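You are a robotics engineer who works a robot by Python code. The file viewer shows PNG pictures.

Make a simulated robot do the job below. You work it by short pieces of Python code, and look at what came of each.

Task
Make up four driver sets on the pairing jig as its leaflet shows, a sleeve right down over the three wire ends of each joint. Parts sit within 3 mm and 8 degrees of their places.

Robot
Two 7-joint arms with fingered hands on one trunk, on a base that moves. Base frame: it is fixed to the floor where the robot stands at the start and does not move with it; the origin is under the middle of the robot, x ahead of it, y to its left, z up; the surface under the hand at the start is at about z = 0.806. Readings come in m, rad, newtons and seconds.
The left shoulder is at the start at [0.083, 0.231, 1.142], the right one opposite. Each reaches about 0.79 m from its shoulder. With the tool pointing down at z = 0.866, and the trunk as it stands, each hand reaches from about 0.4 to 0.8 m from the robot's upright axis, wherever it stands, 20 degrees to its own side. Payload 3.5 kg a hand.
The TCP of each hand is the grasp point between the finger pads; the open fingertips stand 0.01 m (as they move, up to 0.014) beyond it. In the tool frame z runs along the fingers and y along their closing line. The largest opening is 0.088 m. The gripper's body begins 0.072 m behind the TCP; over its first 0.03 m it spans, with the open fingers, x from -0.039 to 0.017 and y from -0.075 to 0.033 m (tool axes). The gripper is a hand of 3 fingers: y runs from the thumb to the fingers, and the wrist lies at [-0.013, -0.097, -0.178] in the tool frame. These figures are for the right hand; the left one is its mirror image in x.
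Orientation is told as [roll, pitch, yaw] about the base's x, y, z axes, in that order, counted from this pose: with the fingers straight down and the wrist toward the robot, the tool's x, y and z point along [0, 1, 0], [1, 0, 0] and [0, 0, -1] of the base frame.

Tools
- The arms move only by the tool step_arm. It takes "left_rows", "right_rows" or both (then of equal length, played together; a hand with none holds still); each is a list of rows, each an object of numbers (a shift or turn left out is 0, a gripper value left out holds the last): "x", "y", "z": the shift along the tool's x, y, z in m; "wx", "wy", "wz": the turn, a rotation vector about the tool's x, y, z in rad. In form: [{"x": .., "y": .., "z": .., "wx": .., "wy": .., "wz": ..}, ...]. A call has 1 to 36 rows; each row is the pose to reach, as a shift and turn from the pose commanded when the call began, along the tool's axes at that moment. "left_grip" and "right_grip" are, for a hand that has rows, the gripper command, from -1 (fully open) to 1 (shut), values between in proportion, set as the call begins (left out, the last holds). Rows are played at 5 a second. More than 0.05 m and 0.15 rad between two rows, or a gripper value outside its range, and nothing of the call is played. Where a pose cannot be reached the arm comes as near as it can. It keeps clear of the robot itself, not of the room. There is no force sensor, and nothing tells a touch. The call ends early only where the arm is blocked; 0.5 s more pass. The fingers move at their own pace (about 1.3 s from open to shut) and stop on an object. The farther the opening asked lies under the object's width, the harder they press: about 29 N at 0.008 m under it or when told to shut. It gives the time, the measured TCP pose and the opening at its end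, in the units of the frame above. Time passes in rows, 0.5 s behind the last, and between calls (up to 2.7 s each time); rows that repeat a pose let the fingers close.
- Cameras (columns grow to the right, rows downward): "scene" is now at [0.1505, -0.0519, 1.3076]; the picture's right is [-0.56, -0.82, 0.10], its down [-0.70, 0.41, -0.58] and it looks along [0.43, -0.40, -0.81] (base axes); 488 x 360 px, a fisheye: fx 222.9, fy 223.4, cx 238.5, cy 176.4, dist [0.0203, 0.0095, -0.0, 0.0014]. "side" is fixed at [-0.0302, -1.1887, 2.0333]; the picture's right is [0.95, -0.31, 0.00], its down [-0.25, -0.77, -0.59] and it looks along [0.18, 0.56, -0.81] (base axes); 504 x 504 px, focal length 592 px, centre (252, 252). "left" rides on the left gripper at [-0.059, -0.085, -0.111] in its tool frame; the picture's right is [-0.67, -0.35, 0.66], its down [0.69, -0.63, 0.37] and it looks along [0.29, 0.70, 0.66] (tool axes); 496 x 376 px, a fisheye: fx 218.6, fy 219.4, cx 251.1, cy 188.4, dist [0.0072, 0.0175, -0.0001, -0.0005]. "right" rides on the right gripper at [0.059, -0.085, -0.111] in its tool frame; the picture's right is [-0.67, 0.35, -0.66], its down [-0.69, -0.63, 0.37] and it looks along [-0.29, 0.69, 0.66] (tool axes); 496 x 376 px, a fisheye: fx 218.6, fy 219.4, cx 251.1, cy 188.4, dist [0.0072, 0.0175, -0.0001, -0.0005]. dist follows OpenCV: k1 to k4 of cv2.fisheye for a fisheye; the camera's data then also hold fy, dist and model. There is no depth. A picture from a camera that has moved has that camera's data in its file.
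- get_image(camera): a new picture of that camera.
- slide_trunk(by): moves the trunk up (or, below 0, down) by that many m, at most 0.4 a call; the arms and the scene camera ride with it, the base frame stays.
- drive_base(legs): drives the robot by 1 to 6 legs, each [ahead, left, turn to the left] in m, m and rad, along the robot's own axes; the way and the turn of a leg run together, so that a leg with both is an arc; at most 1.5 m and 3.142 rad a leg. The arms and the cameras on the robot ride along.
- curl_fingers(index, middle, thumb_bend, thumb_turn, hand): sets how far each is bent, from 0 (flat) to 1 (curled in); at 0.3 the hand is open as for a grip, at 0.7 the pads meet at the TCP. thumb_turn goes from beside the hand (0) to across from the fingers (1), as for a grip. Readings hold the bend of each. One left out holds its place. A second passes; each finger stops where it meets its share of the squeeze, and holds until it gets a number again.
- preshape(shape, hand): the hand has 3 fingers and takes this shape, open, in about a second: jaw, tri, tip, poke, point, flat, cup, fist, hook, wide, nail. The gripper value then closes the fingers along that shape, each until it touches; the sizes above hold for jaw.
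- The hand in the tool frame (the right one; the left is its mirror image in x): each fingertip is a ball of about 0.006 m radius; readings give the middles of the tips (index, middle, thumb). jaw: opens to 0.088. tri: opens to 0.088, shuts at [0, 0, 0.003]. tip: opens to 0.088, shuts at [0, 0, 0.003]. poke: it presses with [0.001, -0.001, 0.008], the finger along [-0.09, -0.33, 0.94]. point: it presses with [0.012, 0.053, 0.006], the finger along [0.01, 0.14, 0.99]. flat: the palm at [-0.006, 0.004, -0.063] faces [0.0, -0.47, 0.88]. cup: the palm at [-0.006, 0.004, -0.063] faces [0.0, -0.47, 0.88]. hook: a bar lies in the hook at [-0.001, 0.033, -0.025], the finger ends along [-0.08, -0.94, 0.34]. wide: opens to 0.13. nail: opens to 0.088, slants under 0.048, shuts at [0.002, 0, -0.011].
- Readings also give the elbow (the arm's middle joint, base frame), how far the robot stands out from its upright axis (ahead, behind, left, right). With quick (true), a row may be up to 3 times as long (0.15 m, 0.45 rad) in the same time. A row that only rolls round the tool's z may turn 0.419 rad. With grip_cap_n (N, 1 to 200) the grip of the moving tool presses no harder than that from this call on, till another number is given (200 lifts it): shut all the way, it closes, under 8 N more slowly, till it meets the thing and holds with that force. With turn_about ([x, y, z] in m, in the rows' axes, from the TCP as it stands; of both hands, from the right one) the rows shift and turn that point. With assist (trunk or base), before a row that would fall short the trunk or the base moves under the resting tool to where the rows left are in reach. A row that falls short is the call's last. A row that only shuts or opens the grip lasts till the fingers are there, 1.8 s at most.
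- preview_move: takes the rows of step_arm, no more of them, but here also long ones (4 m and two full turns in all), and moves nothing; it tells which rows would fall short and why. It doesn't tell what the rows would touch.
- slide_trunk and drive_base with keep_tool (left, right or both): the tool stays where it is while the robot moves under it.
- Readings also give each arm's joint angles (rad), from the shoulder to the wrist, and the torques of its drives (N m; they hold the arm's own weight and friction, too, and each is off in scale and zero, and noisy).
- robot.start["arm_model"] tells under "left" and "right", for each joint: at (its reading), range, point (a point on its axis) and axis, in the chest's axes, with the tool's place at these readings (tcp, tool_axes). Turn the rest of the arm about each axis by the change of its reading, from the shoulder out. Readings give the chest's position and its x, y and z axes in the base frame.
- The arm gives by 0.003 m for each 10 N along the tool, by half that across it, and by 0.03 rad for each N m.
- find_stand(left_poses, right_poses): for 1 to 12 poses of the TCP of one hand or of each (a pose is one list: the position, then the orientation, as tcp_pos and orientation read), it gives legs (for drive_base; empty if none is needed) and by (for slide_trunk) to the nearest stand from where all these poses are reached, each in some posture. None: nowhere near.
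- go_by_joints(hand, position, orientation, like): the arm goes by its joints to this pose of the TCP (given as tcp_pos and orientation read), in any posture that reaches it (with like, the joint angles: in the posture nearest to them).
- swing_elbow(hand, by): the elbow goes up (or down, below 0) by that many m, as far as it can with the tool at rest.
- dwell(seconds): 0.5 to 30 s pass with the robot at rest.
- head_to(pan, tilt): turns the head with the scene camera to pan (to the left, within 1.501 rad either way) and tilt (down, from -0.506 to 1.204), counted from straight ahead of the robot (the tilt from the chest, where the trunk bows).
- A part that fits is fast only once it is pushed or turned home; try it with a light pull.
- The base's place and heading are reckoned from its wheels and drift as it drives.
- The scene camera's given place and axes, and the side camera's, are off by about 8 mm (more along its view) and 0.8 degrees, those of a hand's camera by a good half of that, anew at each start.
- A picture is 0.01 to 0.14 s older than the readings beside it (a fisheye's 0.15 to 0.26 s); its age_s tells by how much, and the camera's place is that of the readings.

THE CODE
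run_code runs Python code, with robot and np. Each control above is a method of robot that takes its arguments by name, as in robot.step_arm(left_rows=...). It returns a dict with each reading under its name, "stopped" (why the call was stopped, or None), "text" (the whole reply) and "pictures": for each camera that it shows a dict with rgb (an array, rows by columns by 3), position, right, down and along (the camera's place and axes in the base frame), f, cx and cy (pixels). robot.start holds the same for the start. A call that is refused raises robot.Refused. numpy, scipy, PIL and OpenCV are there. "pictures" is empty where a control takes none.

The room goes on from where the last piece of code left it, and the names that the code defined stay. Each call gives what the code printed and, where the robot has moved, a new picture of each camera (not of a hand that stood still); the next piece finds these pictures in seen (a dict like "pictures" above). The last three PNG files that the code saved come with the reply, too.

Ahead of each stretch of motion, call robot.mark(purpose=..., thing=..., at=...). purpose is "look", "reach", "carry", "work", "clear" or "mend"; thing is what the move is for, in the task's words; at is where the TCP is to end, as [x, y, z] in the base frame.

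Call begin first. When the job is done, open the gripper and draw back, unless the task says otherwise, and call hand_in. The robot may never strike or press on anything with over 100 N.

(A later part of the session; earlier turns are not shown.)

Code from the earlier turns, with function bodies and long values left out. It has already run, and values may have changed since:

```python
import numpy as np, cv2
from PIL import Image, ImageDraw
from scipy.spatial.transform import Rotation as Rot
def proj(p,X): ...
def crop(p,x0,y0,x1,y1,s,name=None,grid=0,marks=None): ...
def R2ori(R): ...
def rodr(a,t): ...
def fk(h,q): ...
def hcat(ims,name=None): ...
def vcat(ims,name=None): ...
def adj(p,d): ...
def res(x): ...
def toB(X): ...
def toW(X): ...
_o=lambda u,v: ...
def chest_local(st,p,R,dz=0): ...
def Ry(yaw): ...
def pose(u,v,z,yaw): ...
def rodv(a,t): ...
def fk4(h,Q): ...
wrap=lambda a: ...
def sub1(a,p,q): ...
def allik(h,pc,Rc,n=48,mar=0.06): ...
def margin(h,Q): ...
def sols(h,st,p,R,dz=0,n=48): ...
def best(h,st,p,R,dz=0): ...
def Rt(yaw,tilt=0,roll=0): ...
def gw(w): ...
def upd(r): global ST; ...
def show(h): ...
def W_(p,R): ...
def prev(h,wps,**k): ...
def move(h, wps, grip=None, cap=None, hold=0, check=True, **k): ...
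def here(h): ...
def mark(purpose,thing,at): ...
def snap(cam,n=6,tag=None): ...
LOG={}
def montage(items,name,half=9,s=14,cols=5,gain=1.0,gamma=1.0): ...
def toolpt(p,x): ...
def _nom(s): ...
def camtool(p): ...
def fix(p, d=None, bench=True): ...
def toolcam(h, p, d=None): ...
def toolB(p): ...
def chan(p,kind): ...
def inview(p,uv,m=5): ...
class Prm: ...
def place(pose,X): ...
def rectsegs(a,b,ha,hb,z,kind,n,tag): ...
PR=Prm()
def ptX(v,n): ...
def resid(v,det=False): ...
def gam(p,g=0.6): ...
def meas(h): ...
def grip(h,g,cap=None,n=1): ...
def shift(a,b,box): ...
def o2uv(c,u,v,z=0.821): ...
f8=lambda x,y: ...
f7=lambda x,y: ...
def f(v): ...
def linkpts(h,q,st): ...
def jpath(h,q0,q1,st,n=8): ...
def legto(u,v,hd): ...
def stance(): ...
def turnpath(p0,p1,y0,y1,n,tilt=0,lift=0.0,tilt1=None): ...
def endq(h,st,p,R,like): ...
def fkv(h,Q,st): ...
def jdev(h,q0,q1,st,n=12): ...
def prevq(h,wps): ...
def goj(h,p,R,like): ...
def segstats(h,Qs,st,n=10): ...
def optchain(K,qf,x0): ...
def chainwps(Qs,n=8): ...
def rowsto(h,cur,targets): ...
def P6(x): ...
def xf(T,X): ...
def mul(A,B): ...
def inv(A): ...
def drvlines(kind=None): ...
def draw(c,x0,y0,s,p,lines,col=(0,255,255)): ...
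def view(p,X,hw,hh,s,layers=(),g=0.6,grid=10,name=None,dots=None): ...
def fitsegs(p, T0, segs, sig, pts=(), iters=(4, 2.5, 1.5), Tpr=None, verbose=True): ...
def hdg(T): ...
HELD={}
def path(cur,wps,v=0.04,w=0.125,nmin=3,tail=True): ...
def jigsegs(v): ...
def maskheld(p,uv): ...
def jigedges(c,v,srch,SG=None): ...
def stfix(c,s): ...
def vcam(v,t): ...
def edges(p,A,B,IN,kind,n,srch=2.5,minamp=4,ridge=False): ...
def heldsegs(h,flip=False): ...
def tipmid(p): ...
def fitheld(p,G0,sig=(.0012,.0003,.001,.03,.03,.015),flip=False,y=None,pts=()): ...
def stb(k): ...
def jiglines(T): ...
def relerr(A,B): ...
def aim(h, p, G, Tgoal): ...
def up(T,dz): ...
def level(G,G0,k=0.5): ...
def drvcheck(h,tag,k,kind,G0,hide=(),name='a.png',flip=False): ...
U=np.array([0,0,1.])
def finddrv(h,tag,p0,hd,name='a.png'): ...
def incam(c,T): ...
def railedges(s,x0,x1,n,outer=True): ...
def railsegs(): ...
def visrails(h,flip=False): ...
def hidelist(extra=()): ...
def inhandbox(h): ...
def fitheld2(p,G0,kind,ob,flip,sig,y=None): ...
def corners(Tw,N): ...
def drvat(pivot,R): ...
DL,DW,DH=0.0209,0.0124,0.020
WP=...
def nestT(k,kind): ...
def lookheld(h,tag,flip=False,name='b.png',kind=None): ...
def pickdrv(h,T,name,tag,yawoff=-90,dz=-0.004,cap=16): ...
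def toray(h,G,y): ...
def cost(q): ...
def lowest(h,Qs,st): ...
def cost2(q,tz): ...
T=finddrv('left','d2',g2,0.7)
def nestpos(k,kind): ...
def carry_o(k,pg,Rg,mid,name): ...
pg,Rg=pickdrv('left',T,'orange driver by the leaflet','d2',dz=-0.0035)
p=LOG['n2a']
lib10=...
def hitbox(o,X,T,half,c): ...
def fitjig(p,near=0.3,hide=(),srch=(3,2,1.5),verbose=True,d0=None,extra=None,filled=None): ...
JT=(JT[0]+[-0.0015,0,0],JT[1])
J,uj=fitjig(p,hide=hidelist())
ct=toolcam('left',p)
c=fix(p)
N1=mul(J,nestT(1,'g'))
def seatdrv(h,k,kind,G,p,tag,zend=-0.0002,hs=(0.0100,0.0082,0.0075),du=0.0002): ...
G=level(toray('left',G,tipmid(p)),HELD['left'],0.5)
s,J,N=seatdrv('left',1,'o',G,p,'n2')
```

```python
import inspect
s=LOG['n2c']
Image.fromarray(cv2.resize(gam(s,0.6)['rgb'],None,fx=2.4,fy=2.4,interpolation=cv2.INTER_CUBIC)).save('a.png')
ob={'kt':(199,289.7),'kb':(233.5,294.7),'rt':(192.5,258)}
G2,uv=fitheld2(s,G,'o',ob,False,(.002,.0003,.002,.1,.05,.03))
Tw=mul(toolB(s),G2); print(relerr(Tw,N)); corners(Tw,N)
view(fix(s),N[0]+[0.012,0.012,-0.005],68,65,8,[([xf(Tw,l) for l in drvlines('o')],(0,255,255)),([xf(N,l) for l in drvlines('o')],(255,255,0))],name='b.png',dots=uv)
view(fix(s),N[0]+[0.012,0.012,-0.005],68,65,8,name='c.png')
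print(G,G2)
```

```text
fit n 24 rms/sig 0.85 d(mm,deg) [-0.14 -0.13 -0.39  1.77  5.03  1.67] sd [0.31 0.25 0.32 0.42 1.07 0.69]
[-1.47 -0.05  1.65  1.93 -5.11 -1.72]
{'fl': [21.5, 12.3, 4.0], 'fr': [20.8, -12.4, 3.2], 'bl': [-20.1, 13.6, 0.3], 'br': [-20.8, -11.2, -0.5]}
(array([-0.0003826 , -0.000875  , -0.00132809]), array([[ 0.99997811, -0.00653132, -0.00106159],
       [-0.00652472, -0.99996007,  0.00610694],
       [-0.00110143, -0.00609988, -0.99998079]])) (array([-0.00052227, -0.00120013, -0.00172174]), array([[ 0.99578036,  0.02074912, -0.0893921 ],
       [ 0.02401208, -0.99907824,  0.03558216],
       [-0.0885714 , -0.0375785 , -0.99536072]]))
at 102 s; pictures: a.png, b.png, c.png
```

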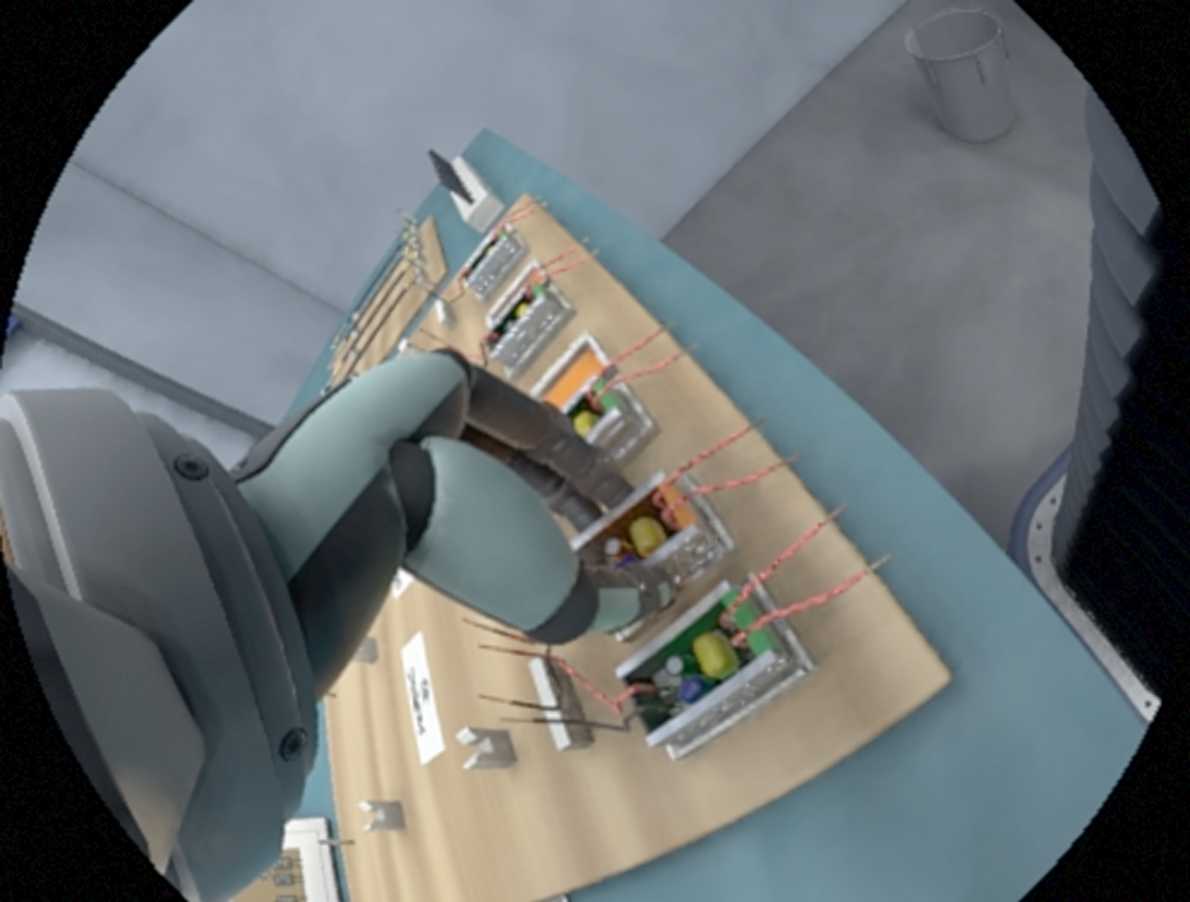

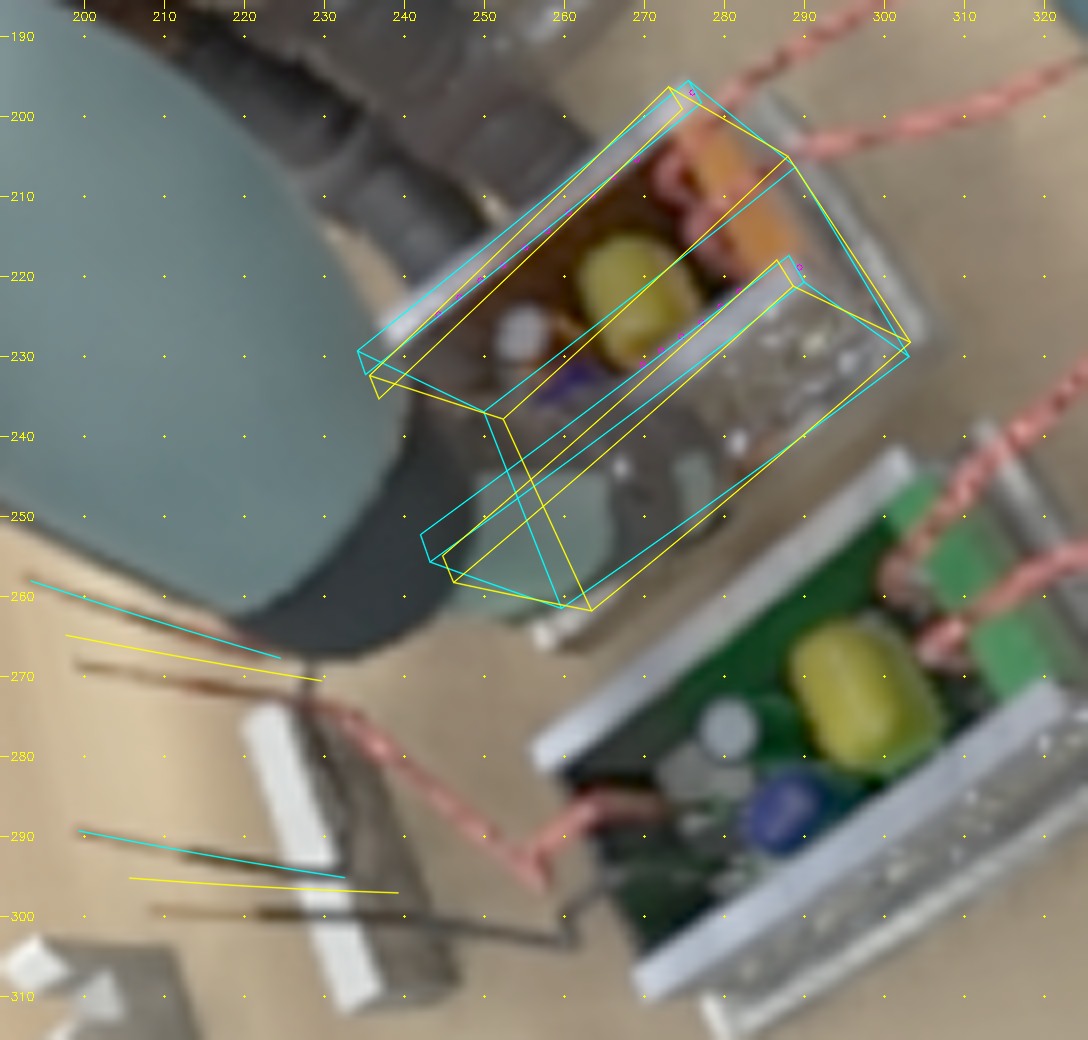

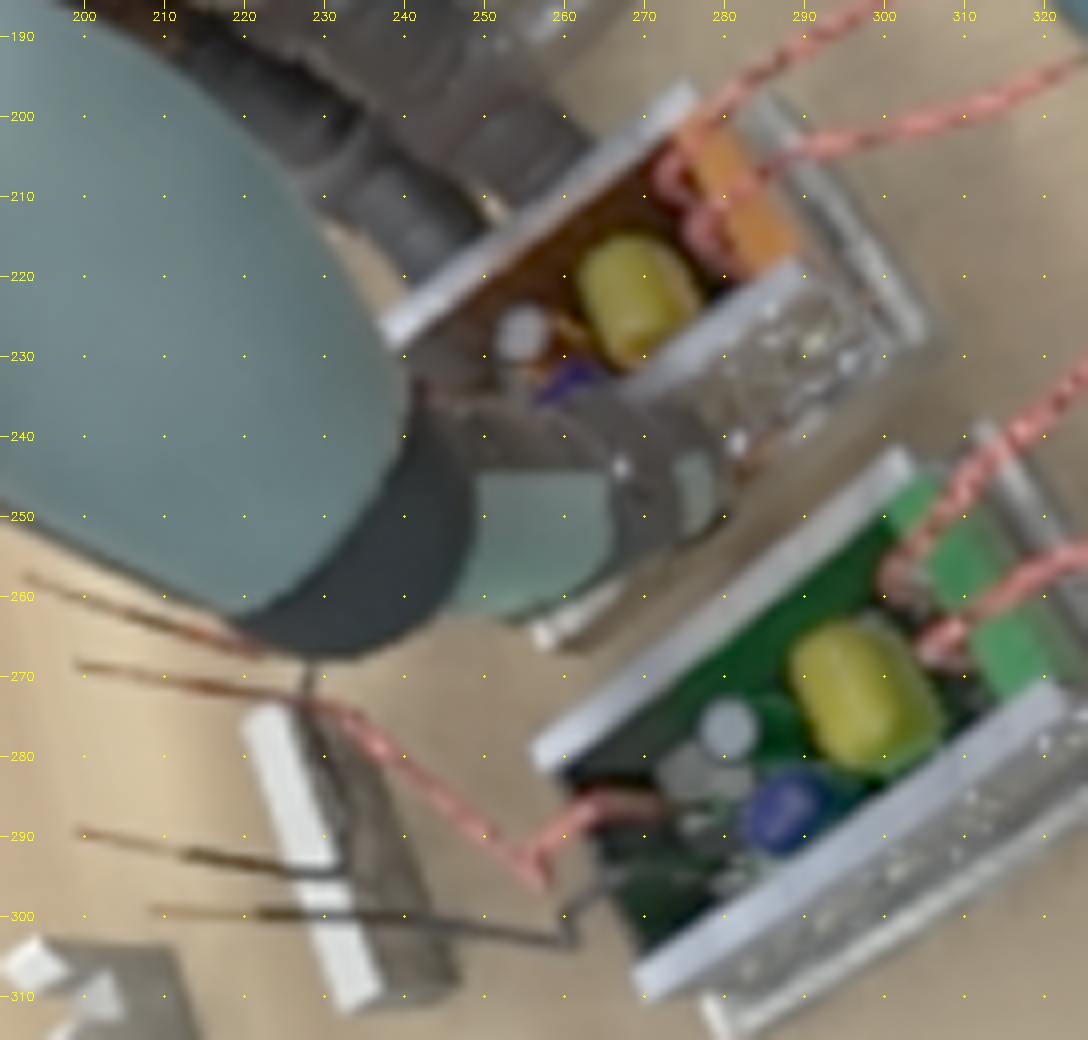

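```python
p0,R0_=here('left')
Rr=Rot.from_rotvec([0,np.radians(4.6),0]).as_matrix()
print((Rr@np.array([1,0,0])).round(3))
tg=(p0+[0.0015,0.0001,-0.0005],Rr@R0_)
mark('mend','orange driver, station 1',tg[0])
move('left',[tg],v=0.002,w=0.03)
s2=snap('left',12,'n2d'); s2['held']=True
J,uj=fitjig(s2,hide=hidelist([(1,'o')]),verbose=False); N=mul(J,nestT(1,'o'))
print('dtorque vs free',np.round(np.array(s2['st']['left_joint torques'])-LOG['n2b0']['st']['left_joint torques'],1))
view(fix(s2),N[0]+[0.012,0.012,-0.005],68,65,8,[([xf(N,l) for l in drvlines('o')],(255,255,0))],name='b.png')
```

```text
[ 0.997  0.    -0.08 ]
left bench [ 0.3063 -0.1253  0.8338] rpy [ -4.3  -0.4 -90.2] open 0.0188 q [1.6, 0.4, -1.53, 1.7, 1.64, -0.77, 0.27] elb [0.32 0.25 1.08]
dtorque vs free [-1.8  2.4 -3.4 -2.2 -0.8 -1.7 -0.2]
at 103 s; pictures: scene, left, side, b.png
```

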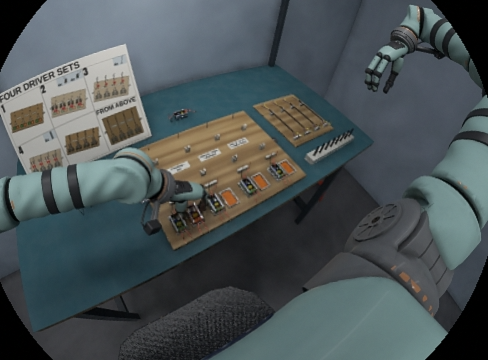

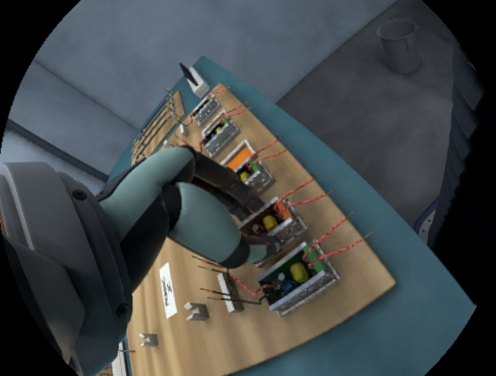

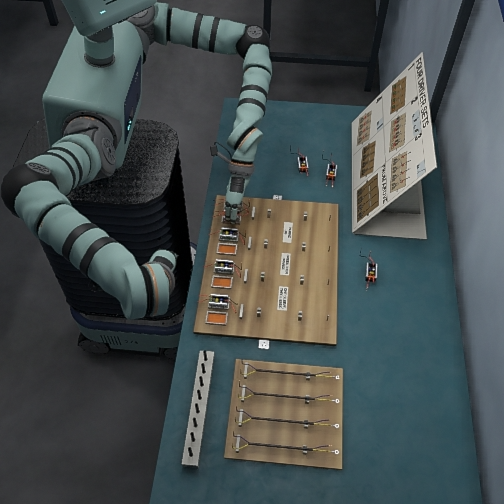

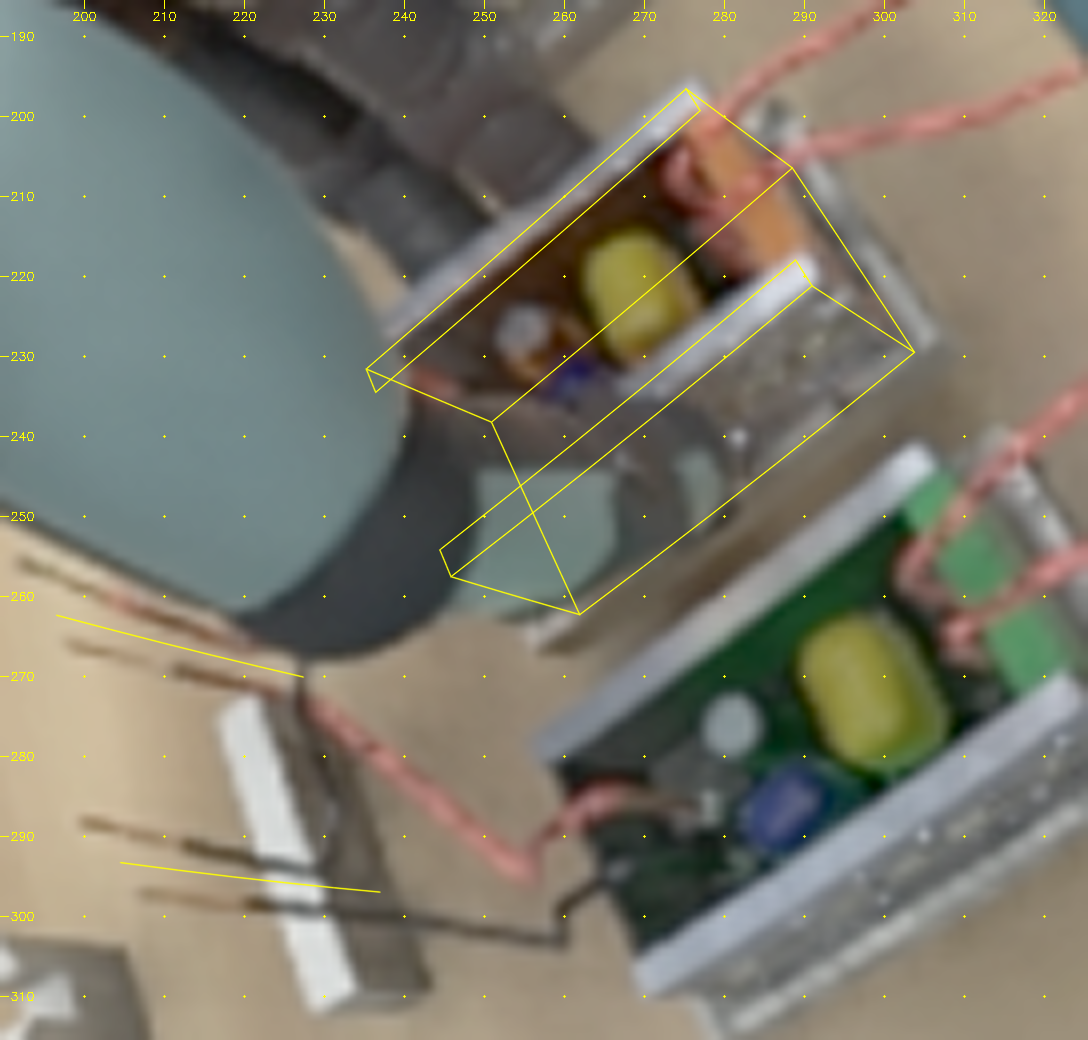

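```python
ob={'kt':(199.3,288),'kb':(230,294.3),'rt':(192,255.7)}
G3,uv=fitheld2(s2,G2,'o',ob,False,(.002,.0003,.002,.1,.03,.02))
Tw=mul(toolB(s2),G3); print(relerr(Tw,N)); corners(Tw,N)
print([k for k in LOG][-25:])
ims=[crop(gam(LOG[t],0.55),185,235,285,320,6,grid=10) for t in ['n2b0','n2c','n2d']]
Image.fromarray(np.hstack(ims)).save('a.png')
view(fix(s2),N[0]+[0.012,0.012,-0.005],68,65,8,[([xf(Tw,l) for l in drvlines('o')],(0,255,255))],name='b.png',dots=uv)
```

```text
fit n 24 rms/sig 0.74 d(mm,deg) [-0.58  0.13  0.   -0.46  3.99 -0.61] sd [0.3  0.24 0.31 0.44 0.99 0.64]
[-1.09 -0.36  1.95  1.33 -4.83 -1.23]
{'fl': [21.7, 12.0, 4.1], 'fr': [21.2, -12.8, 3.5], 'bl': [-20.0, 12.9, 0.5], 'br': [-20.5, -11.9, -0.0]}
['n1e', 'n1f', 'd5', 'd5a', 'n3a', 'n3b0', 'n3c', 'lo1', 'n7a', 'n7b0', 'n7b1', 'n7b2', 'n7c', 'n7d', 'n7e', 'n7f', 'n7g', 'n7h', 'park', 'd2', 'd2a', 'n2a', 'n2b0', 'n2c', 'n2d']
at 103 s; pictures: a.png, b.png
```

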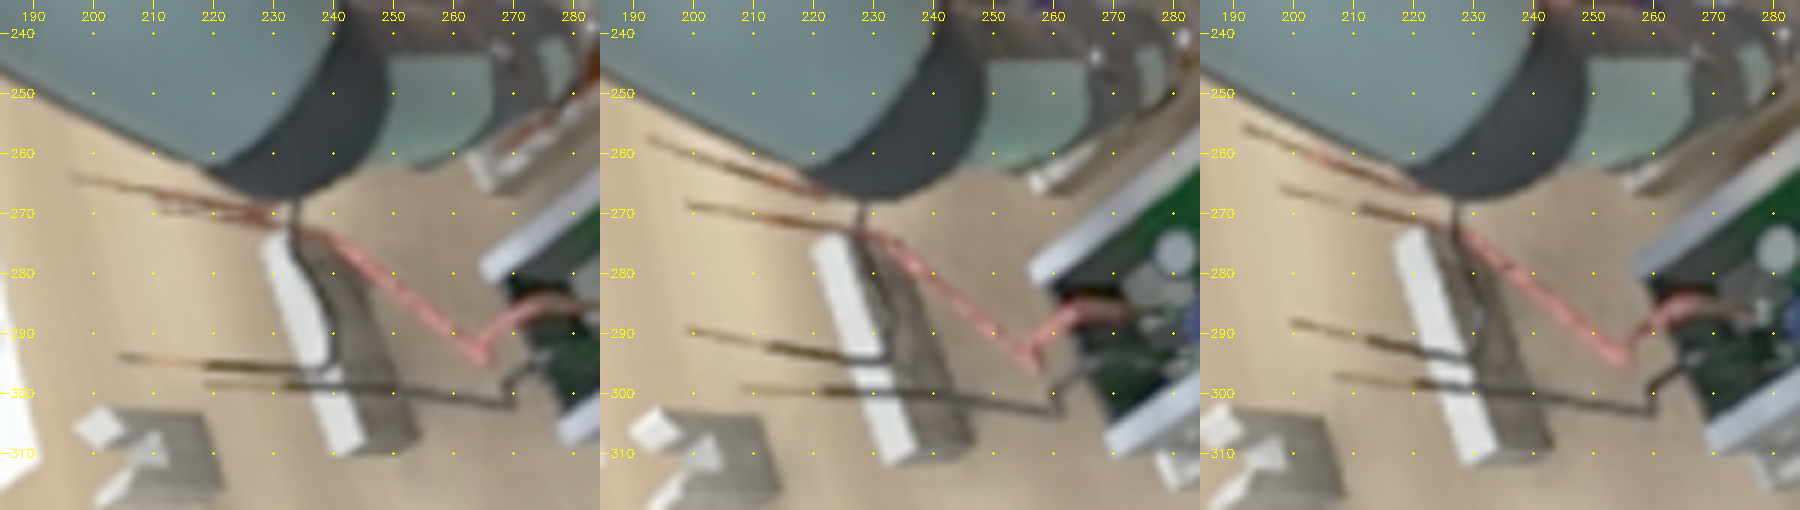

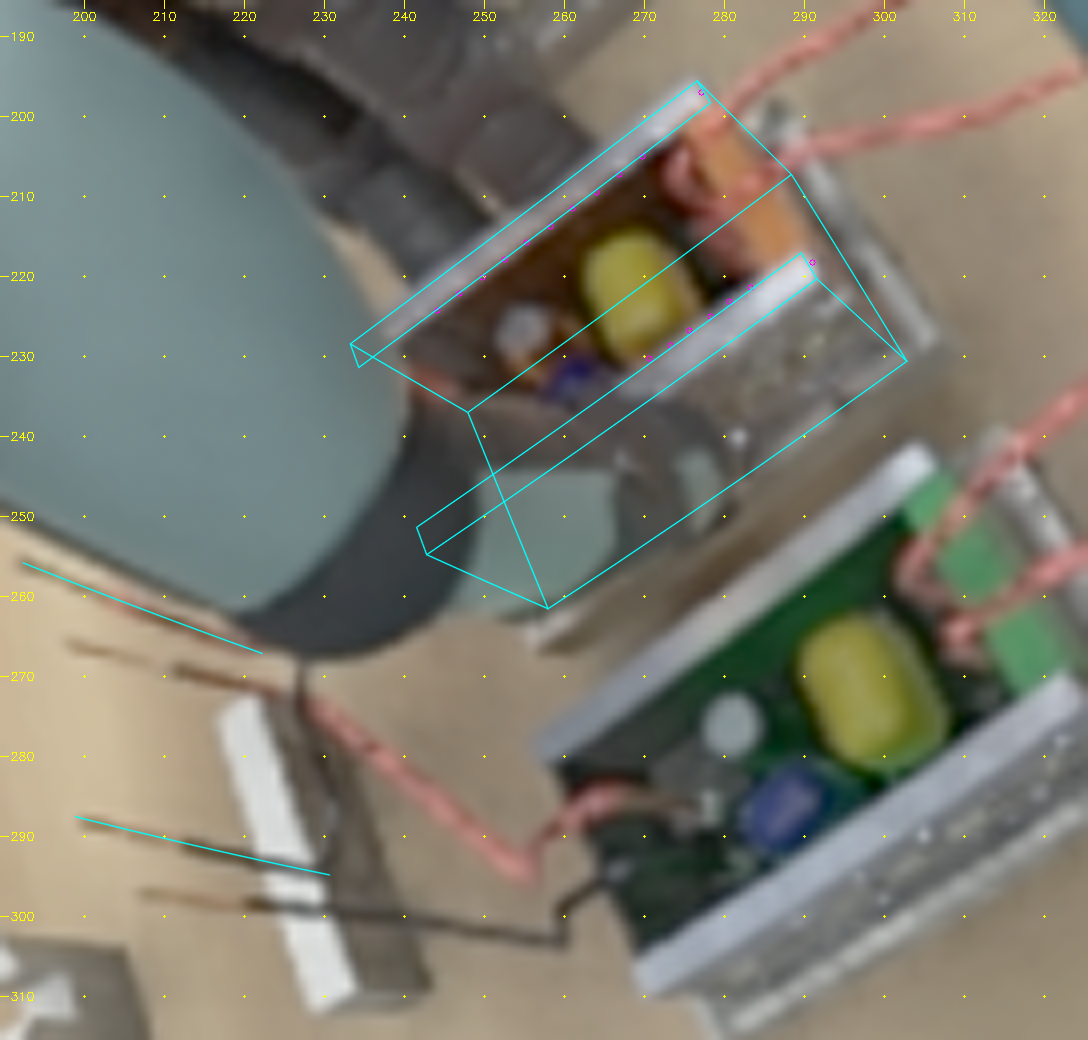

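```python
p0,R0_=here('left')
tg=(p0+[-0.0008,0.0,0.0032],R0_)
mark('mend','orange driver, station 1',tg[0])
move('left',[tg],v=0.003,w=0.03)
s3=snap('left',12,'n2e'); s3['held']=True
J,uj=fitjig(s3,hide=hidelist([(1,'o')]),verbose=False); N=mul(J,nestT(1,'o'))
print('dtorque vs free',np.round(np.array(s3['st']['left_joint torques'])-LOG['n2b0']['st']['left_joint torques'],1),'slip',shift(s2['rgb'],s3['rgb'],inhandbox('left')))
Tw=mul(toolB(s3),G3); print(relerr(Tw,N)); corners(Tw,N)
view(fix(s3),N[0]+[0.012,0.012,-0.005],68,65,8,[([xf(Tw,l) for l in drvlines('o')],(0,255,255))],name='b.png')
```

```text
left bench [ 0.3068 -0.1239  0.8353] rpy [ -4.3  -0.3 -90.1] open 0.0187 q [1.6, 0.4, -1.53, 1.7, 1.64, -0.77, 0.28] elb [0.32 0.25 1.09]
dtorque vs free [-0.4  0.5 -1.4 -0.9 -0.4 -0.6 -0.1] slip (array([-0.11, -0.08], dtype=float32), 0.964)
[-0.11  0.14  4.08  1.43 -4.8  -1.12]
{'fl': [22.6, 12.6, 6.2], 'fr': [22.2, -12.2, 5.6], 'bl': [-19.0, 13.4, 2.7], 'br': [-19.5, -11.4, 2.1]}
at 104 s; pictures: scene, side, b.png
```

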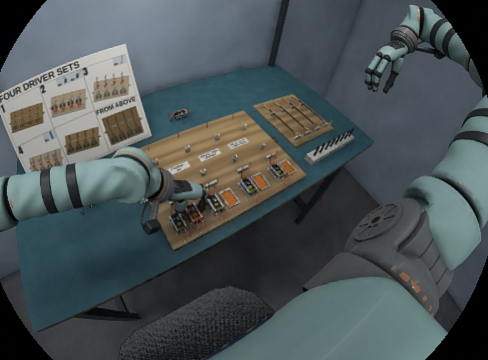

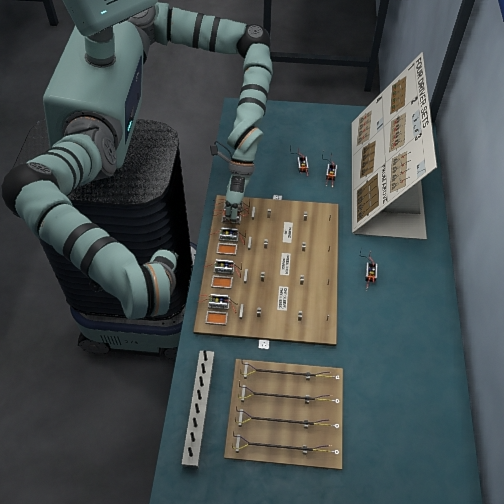

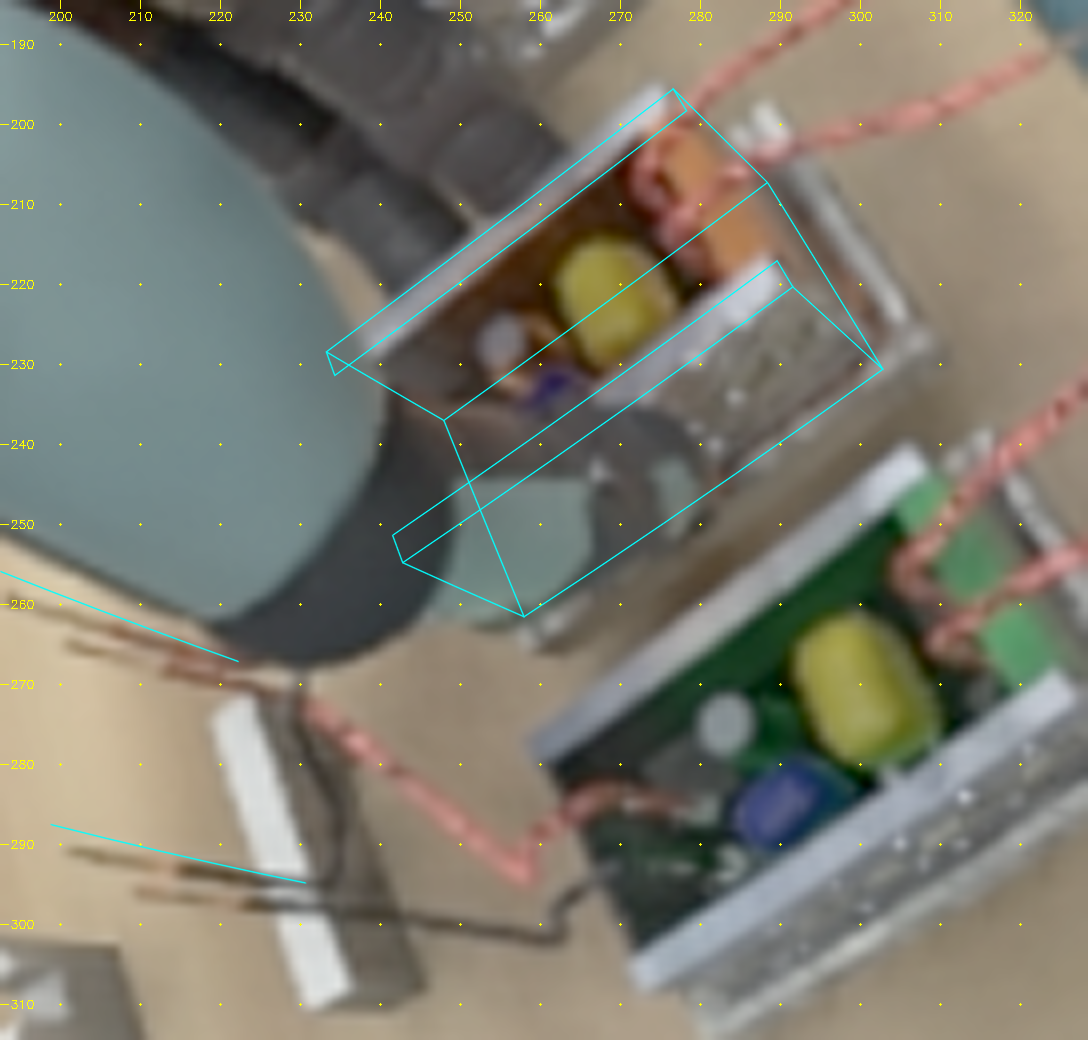

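```python
ob={'kt':(201.2,290.8),'kb':(233.3,295.3)}
Image.fromarray(crop(gam(s3,0.55),185,245,255,310,14,grid=5)).save('a.png')
G4,uv=fitheld2(s3,G3,'o',ob,False,(.002,.0003,.002,.02,.1,.02))
Tw=mul(toolB(s3),G4); print(relerr(Tw,N)); corners(Tw,N)
view(fix(s3),N[0]+[0.012,0.012,-0.005],68,65,8,[([xf(Tw,l) for l in drvlines('o')],(0,255,255))],name='b.png',dots=uv)
for t in ['n2b0','n2c','n2d','n2e']:
    q=LOG[t]; q['held']=True; Jq,_=fitjig(q,hide=hidelist([(1,'o')]),verbose=False); Nq=mul(Jq,nestT(1,'o')); T=toolB(q); print(t,(xf(inv(Nq),T[0])*1e3).round(2),T[0].round(4),np.degrees(R2ori(T[1])).round(2),np.round(q['st']['left_joint torques'],1))
```

```text
fit n 22 rms/sig 0.60 d(mm,deg) [ 0.71  0.14  0.3  -0.28 -3.64 -0.83] sd [0.29 0.25 0.32 0.4  1.   0.63]
[ 0.58 -0.03  3.73  1.2  -1.16 -0.29]
{'fl': [21.9, 12.7, 4.4], 'fr': [21.8, -12.1, 3.9], 'bl': [-19.9, 12.9, 3.6], 'br': [-20.0, -11.9, 3.1]}
n2b0 [ 0.6  -1.02  8.42] [ 0.307  -0.1242  0.8418] [ -0.43  -0.51 -89.97] [13.7  2.1  9.4  0.6  0.   0.5  0.1]
n2c [-0.95 -1.26 -0.07] [ 0.3052 -0.1252  0.8326] [-3.000e-02 -1.000e-01 -8.998e+01] [12.6  2.9  7.5 -0.8 -0.4 -0.2 -0. ]
n2d [-0.12 -1.43  0.16] [ 0.3063 -0.1253  0.8338] [ -4.32  -0.4  -90.16] [12.   4.5  6.  -1.6 -0.8 -1.2 -0.2]
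n2e [ 0.85 -0.93  2.29] [ 0.3068 -0.1239  0.8353] [ -4.33  -0.26 -90.06] [13.4  2.6  8.  -0.4 -0.4 -0.1  0. ]
at 104 s; pictures: a.png, b.png
```

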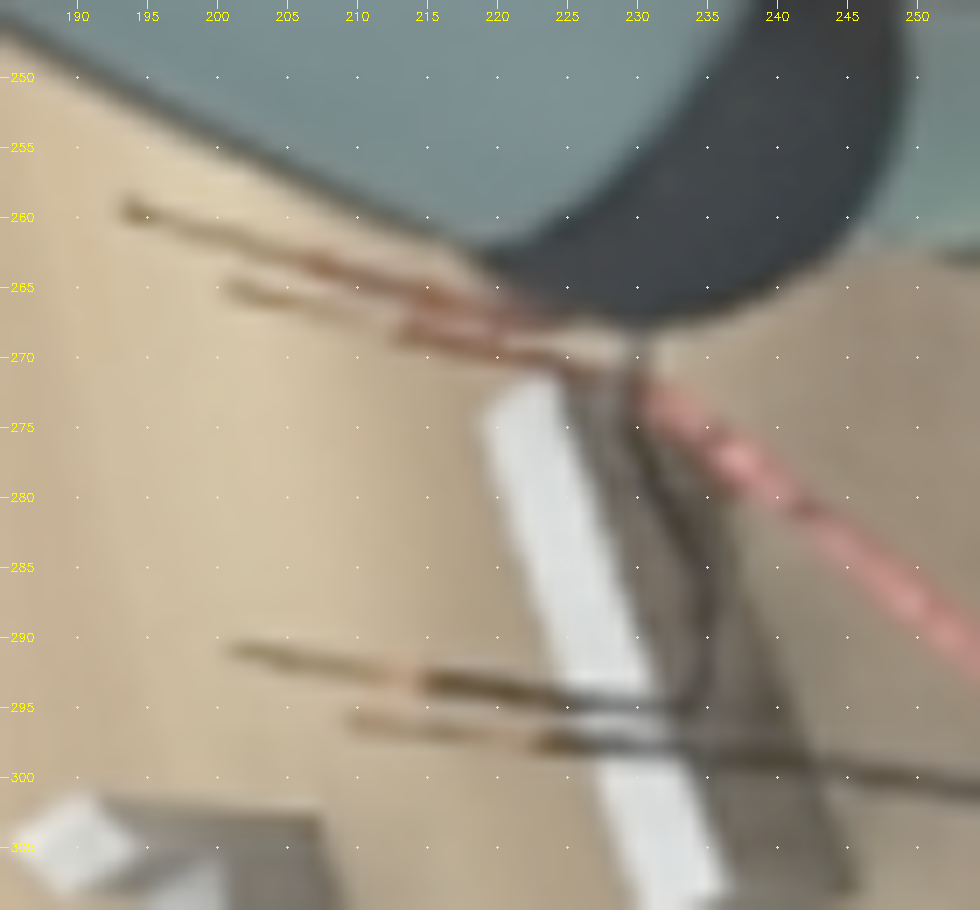

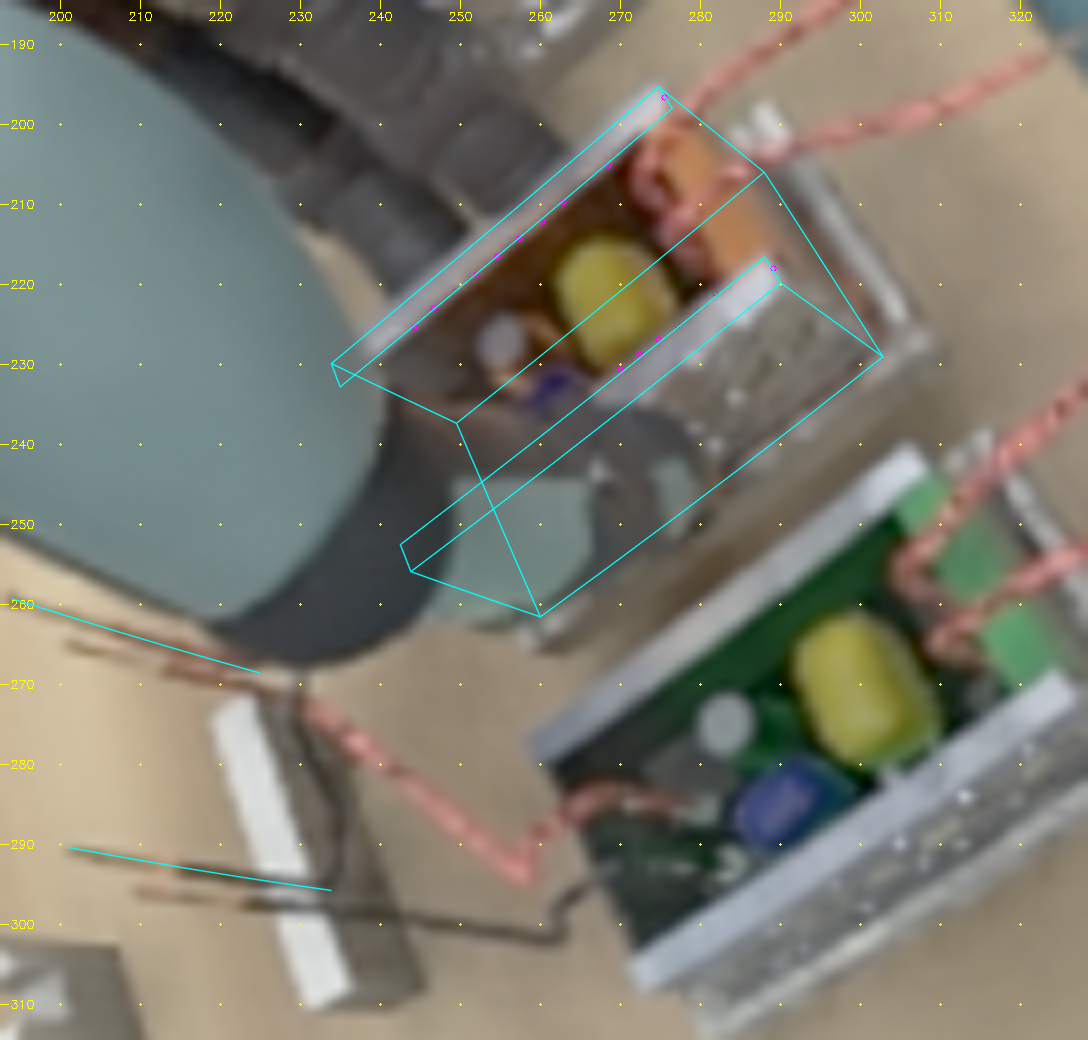

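```python
p0,R0_=here('left')
tg=(p0+[-0.0014,-0.0002,0.0006],R0_)
mark('mend','orange driver, station 1',tg[0])
move('left',[tg],v=0.003,w=0.03)
s4=snap('left',12,'n2f'); s4['held']=True
J,uj=fitjig(s4,hide=hidelist([(1,'o')]),verbose=False); N=mul(J,nestT(1,'o'))
print('dtorque vs free',np.round(np.array(s4['st']['left_joint torques'])-LOG['n2b0']['st']['left_joint torques'],1),'slip',shift(s3['rgb'],s4['rgb'],inhandbox('left')))
G5,uv=fitheld2(s4,G4,'o',{},False,(.0005,.0003,.0005,.01,.05,.01))
Tw=mul(toolB(s4),G5); print(relerr(Tw,N)); corners(Tw,N); print((xf(inv(N),toolB(s4)[0])*1e3).round(2))
view(fix(s4),N[0]+[0.012,0.012,-0.005],68,65,8,[([xf(Tw,l) for l in drvlines('o')],(0,255,255))],name='b.png')
Image.fromarray(crop(gam(s4,0.55),185,245,255,310,14,grid=5)).save('a.png')
```

```text
left bench [ 0.3054 -0.1247  0.8343] rpy [ -4.3  -0.3 -90. ] open 0.0188 q [1.6, 0.4, -1.53, 1.71, 1.64, -0.77, 0.29] elb [0.32 0.25 1.09]
dtorque vs free [-0.7  0.4 -0.8 -0.  -0.1 -0.3 -0. ] slip (array([-0.41,  0.33], dtype=float32), 0.962)
fit n 18 rms/sig 0.37 d(mm,deg) [ 0.24  0.08 -0.05  0.38  0.03 -0.16] sd [0.26 0.24 0.31 0.51 1.01 0.51]
[ 0.27  0.15  3.62  1.56 -1.23 -0.1 ]
{'fl': [21.6, 13.1, 4.4], 'fr': [21.6, -11.7, 3.7], 'bl': [-20.2, 13.1, 3.5], 'br': [-20.2, -11.7, 2.8]}
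[ 0.31 -0.83  2.15]
at 105 s; pictures: scene, side, b.png, a.png
```

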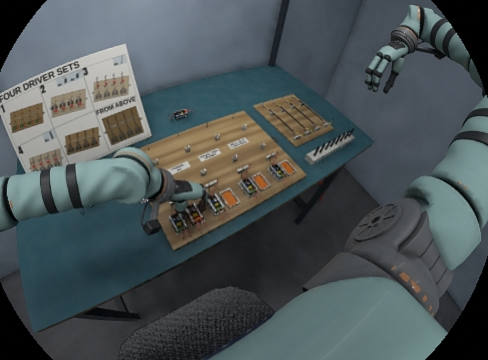

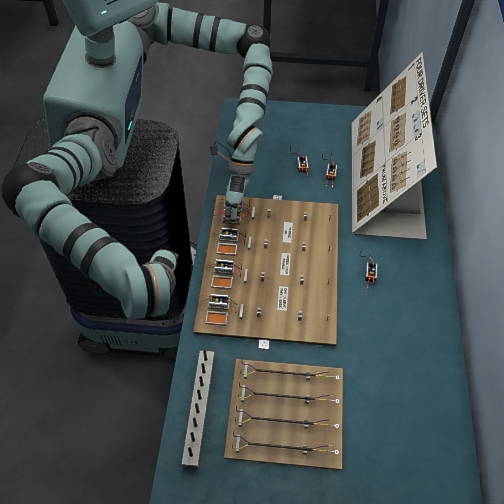

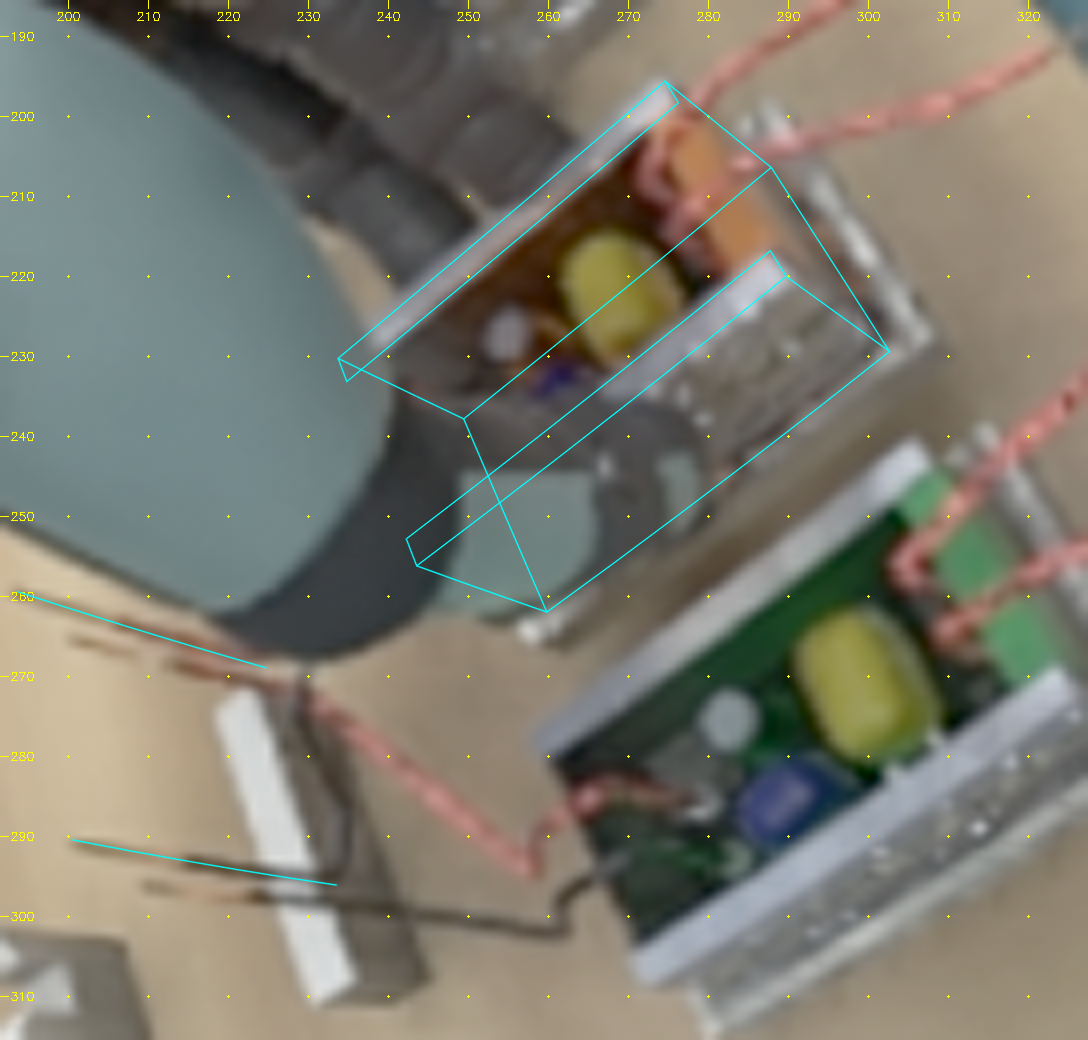

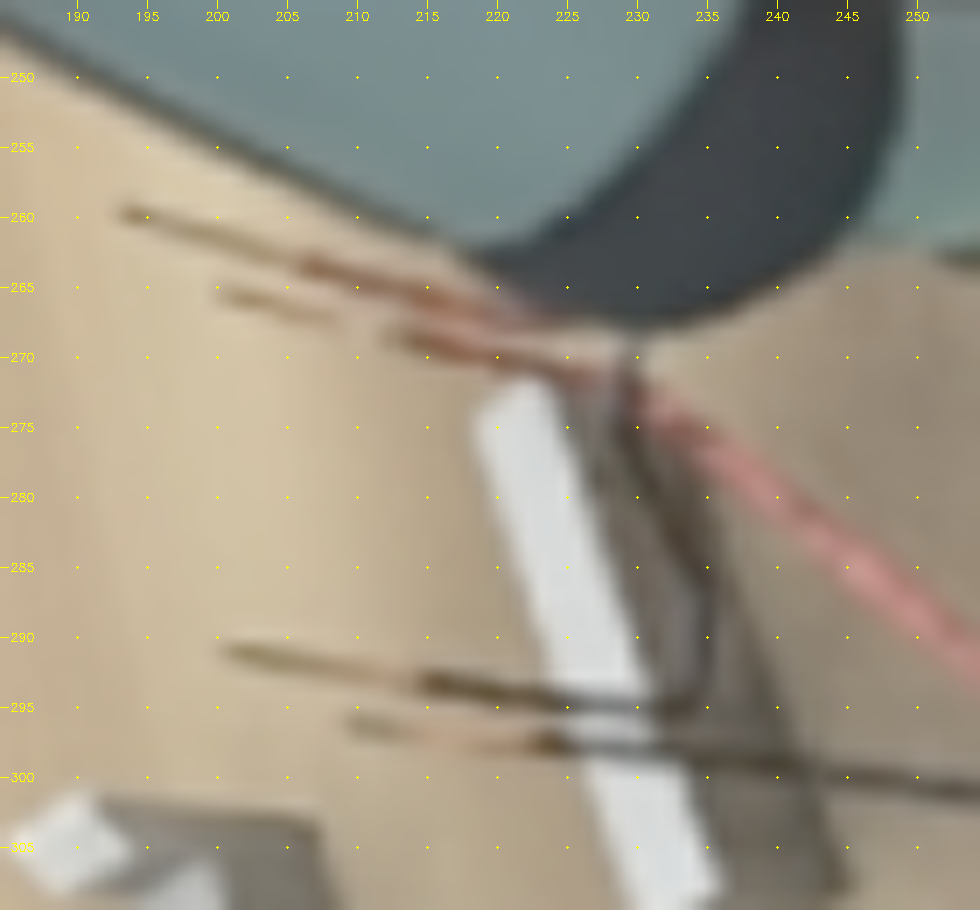

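```python
p0,R0_=here('left')
tg=(p0+[-0.0010,-0.0005,-0.0036],R0_)
mark('mend','orange driver, station 1',tg[0])
move('left',[(p0+[-0.0010,-0.0005,0.0],R0_),tg],v=0.0015,w=0.03)
s5=snap('left',12,'n2g'); s5['held']=True
J,uj=fitjig(s5,hide=hidelist([(1,'o')]),verbose=False); N=mul(J,nestT(1,'o'))
print('dtorque vs free',np.round(np.array(s5['st']['left_joint torques'])-LOG['n2b0']['st']['left_joint torques'],1),'slip',shift(s4['rgb'],s5['rgb'],inhandbox('left')))
G6,uv=fitheld2(s5,G5,'o',{},False,(.0005,.0003,.0005,.01,.05,.01))
Tw=mul(toolB(s5),G6); print(relerr(Tw,N)); corners(Tw,N); print((xf(inv(N),toolB(s5)[0])*1e3).round(2))
view(fix(s5),N[0]+[0.012,0.012,-0.005],68,65,8,[([xf(N,l) for l in drvlines('o')],(255,255,0))],name='b.png')
Image.fromarray(crop(gam(s5,0.55),185,245,255,310,14,grid=5)).save('a.png')
```

```text
left bench [ 0.3062 -0.1256  0.831 ] rpy [ -4.3  -0.2 -90. ] open 0.0187 q [1.6, 0.39, -1.54, 1.7, 1.63, -0.77, 0.29] elb [0.32 0.25 1.09]
dtorque vs free [-0.8 -0.7  0.2 -0.   0.   0.4 -0.1] slip (array([-0.57,  0.64], dtype=float32), 0.974)
fit n 18 rms/sig 0.26 d(mm,deg) [ 0.75 -0.23  0.42  0.25 -0.5  -0.02] sd [0.29 0.28 0.37 0.48 1.01 0.51]
[-0.18 -0.55 -0.17  1.84 -0.66 -0.13]
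{'fl': [21.0, 12.4, 0.5], 'fr': [20.9, -12.4, -0.3], 'bl': [-20.8, 12.5, -0.0], 'br': [-20.9, -12.3, -0.8]}
[-0.87 -1.29 -1.18]
at 107 s; pictures: scene, left, side, b.png, a.png
```

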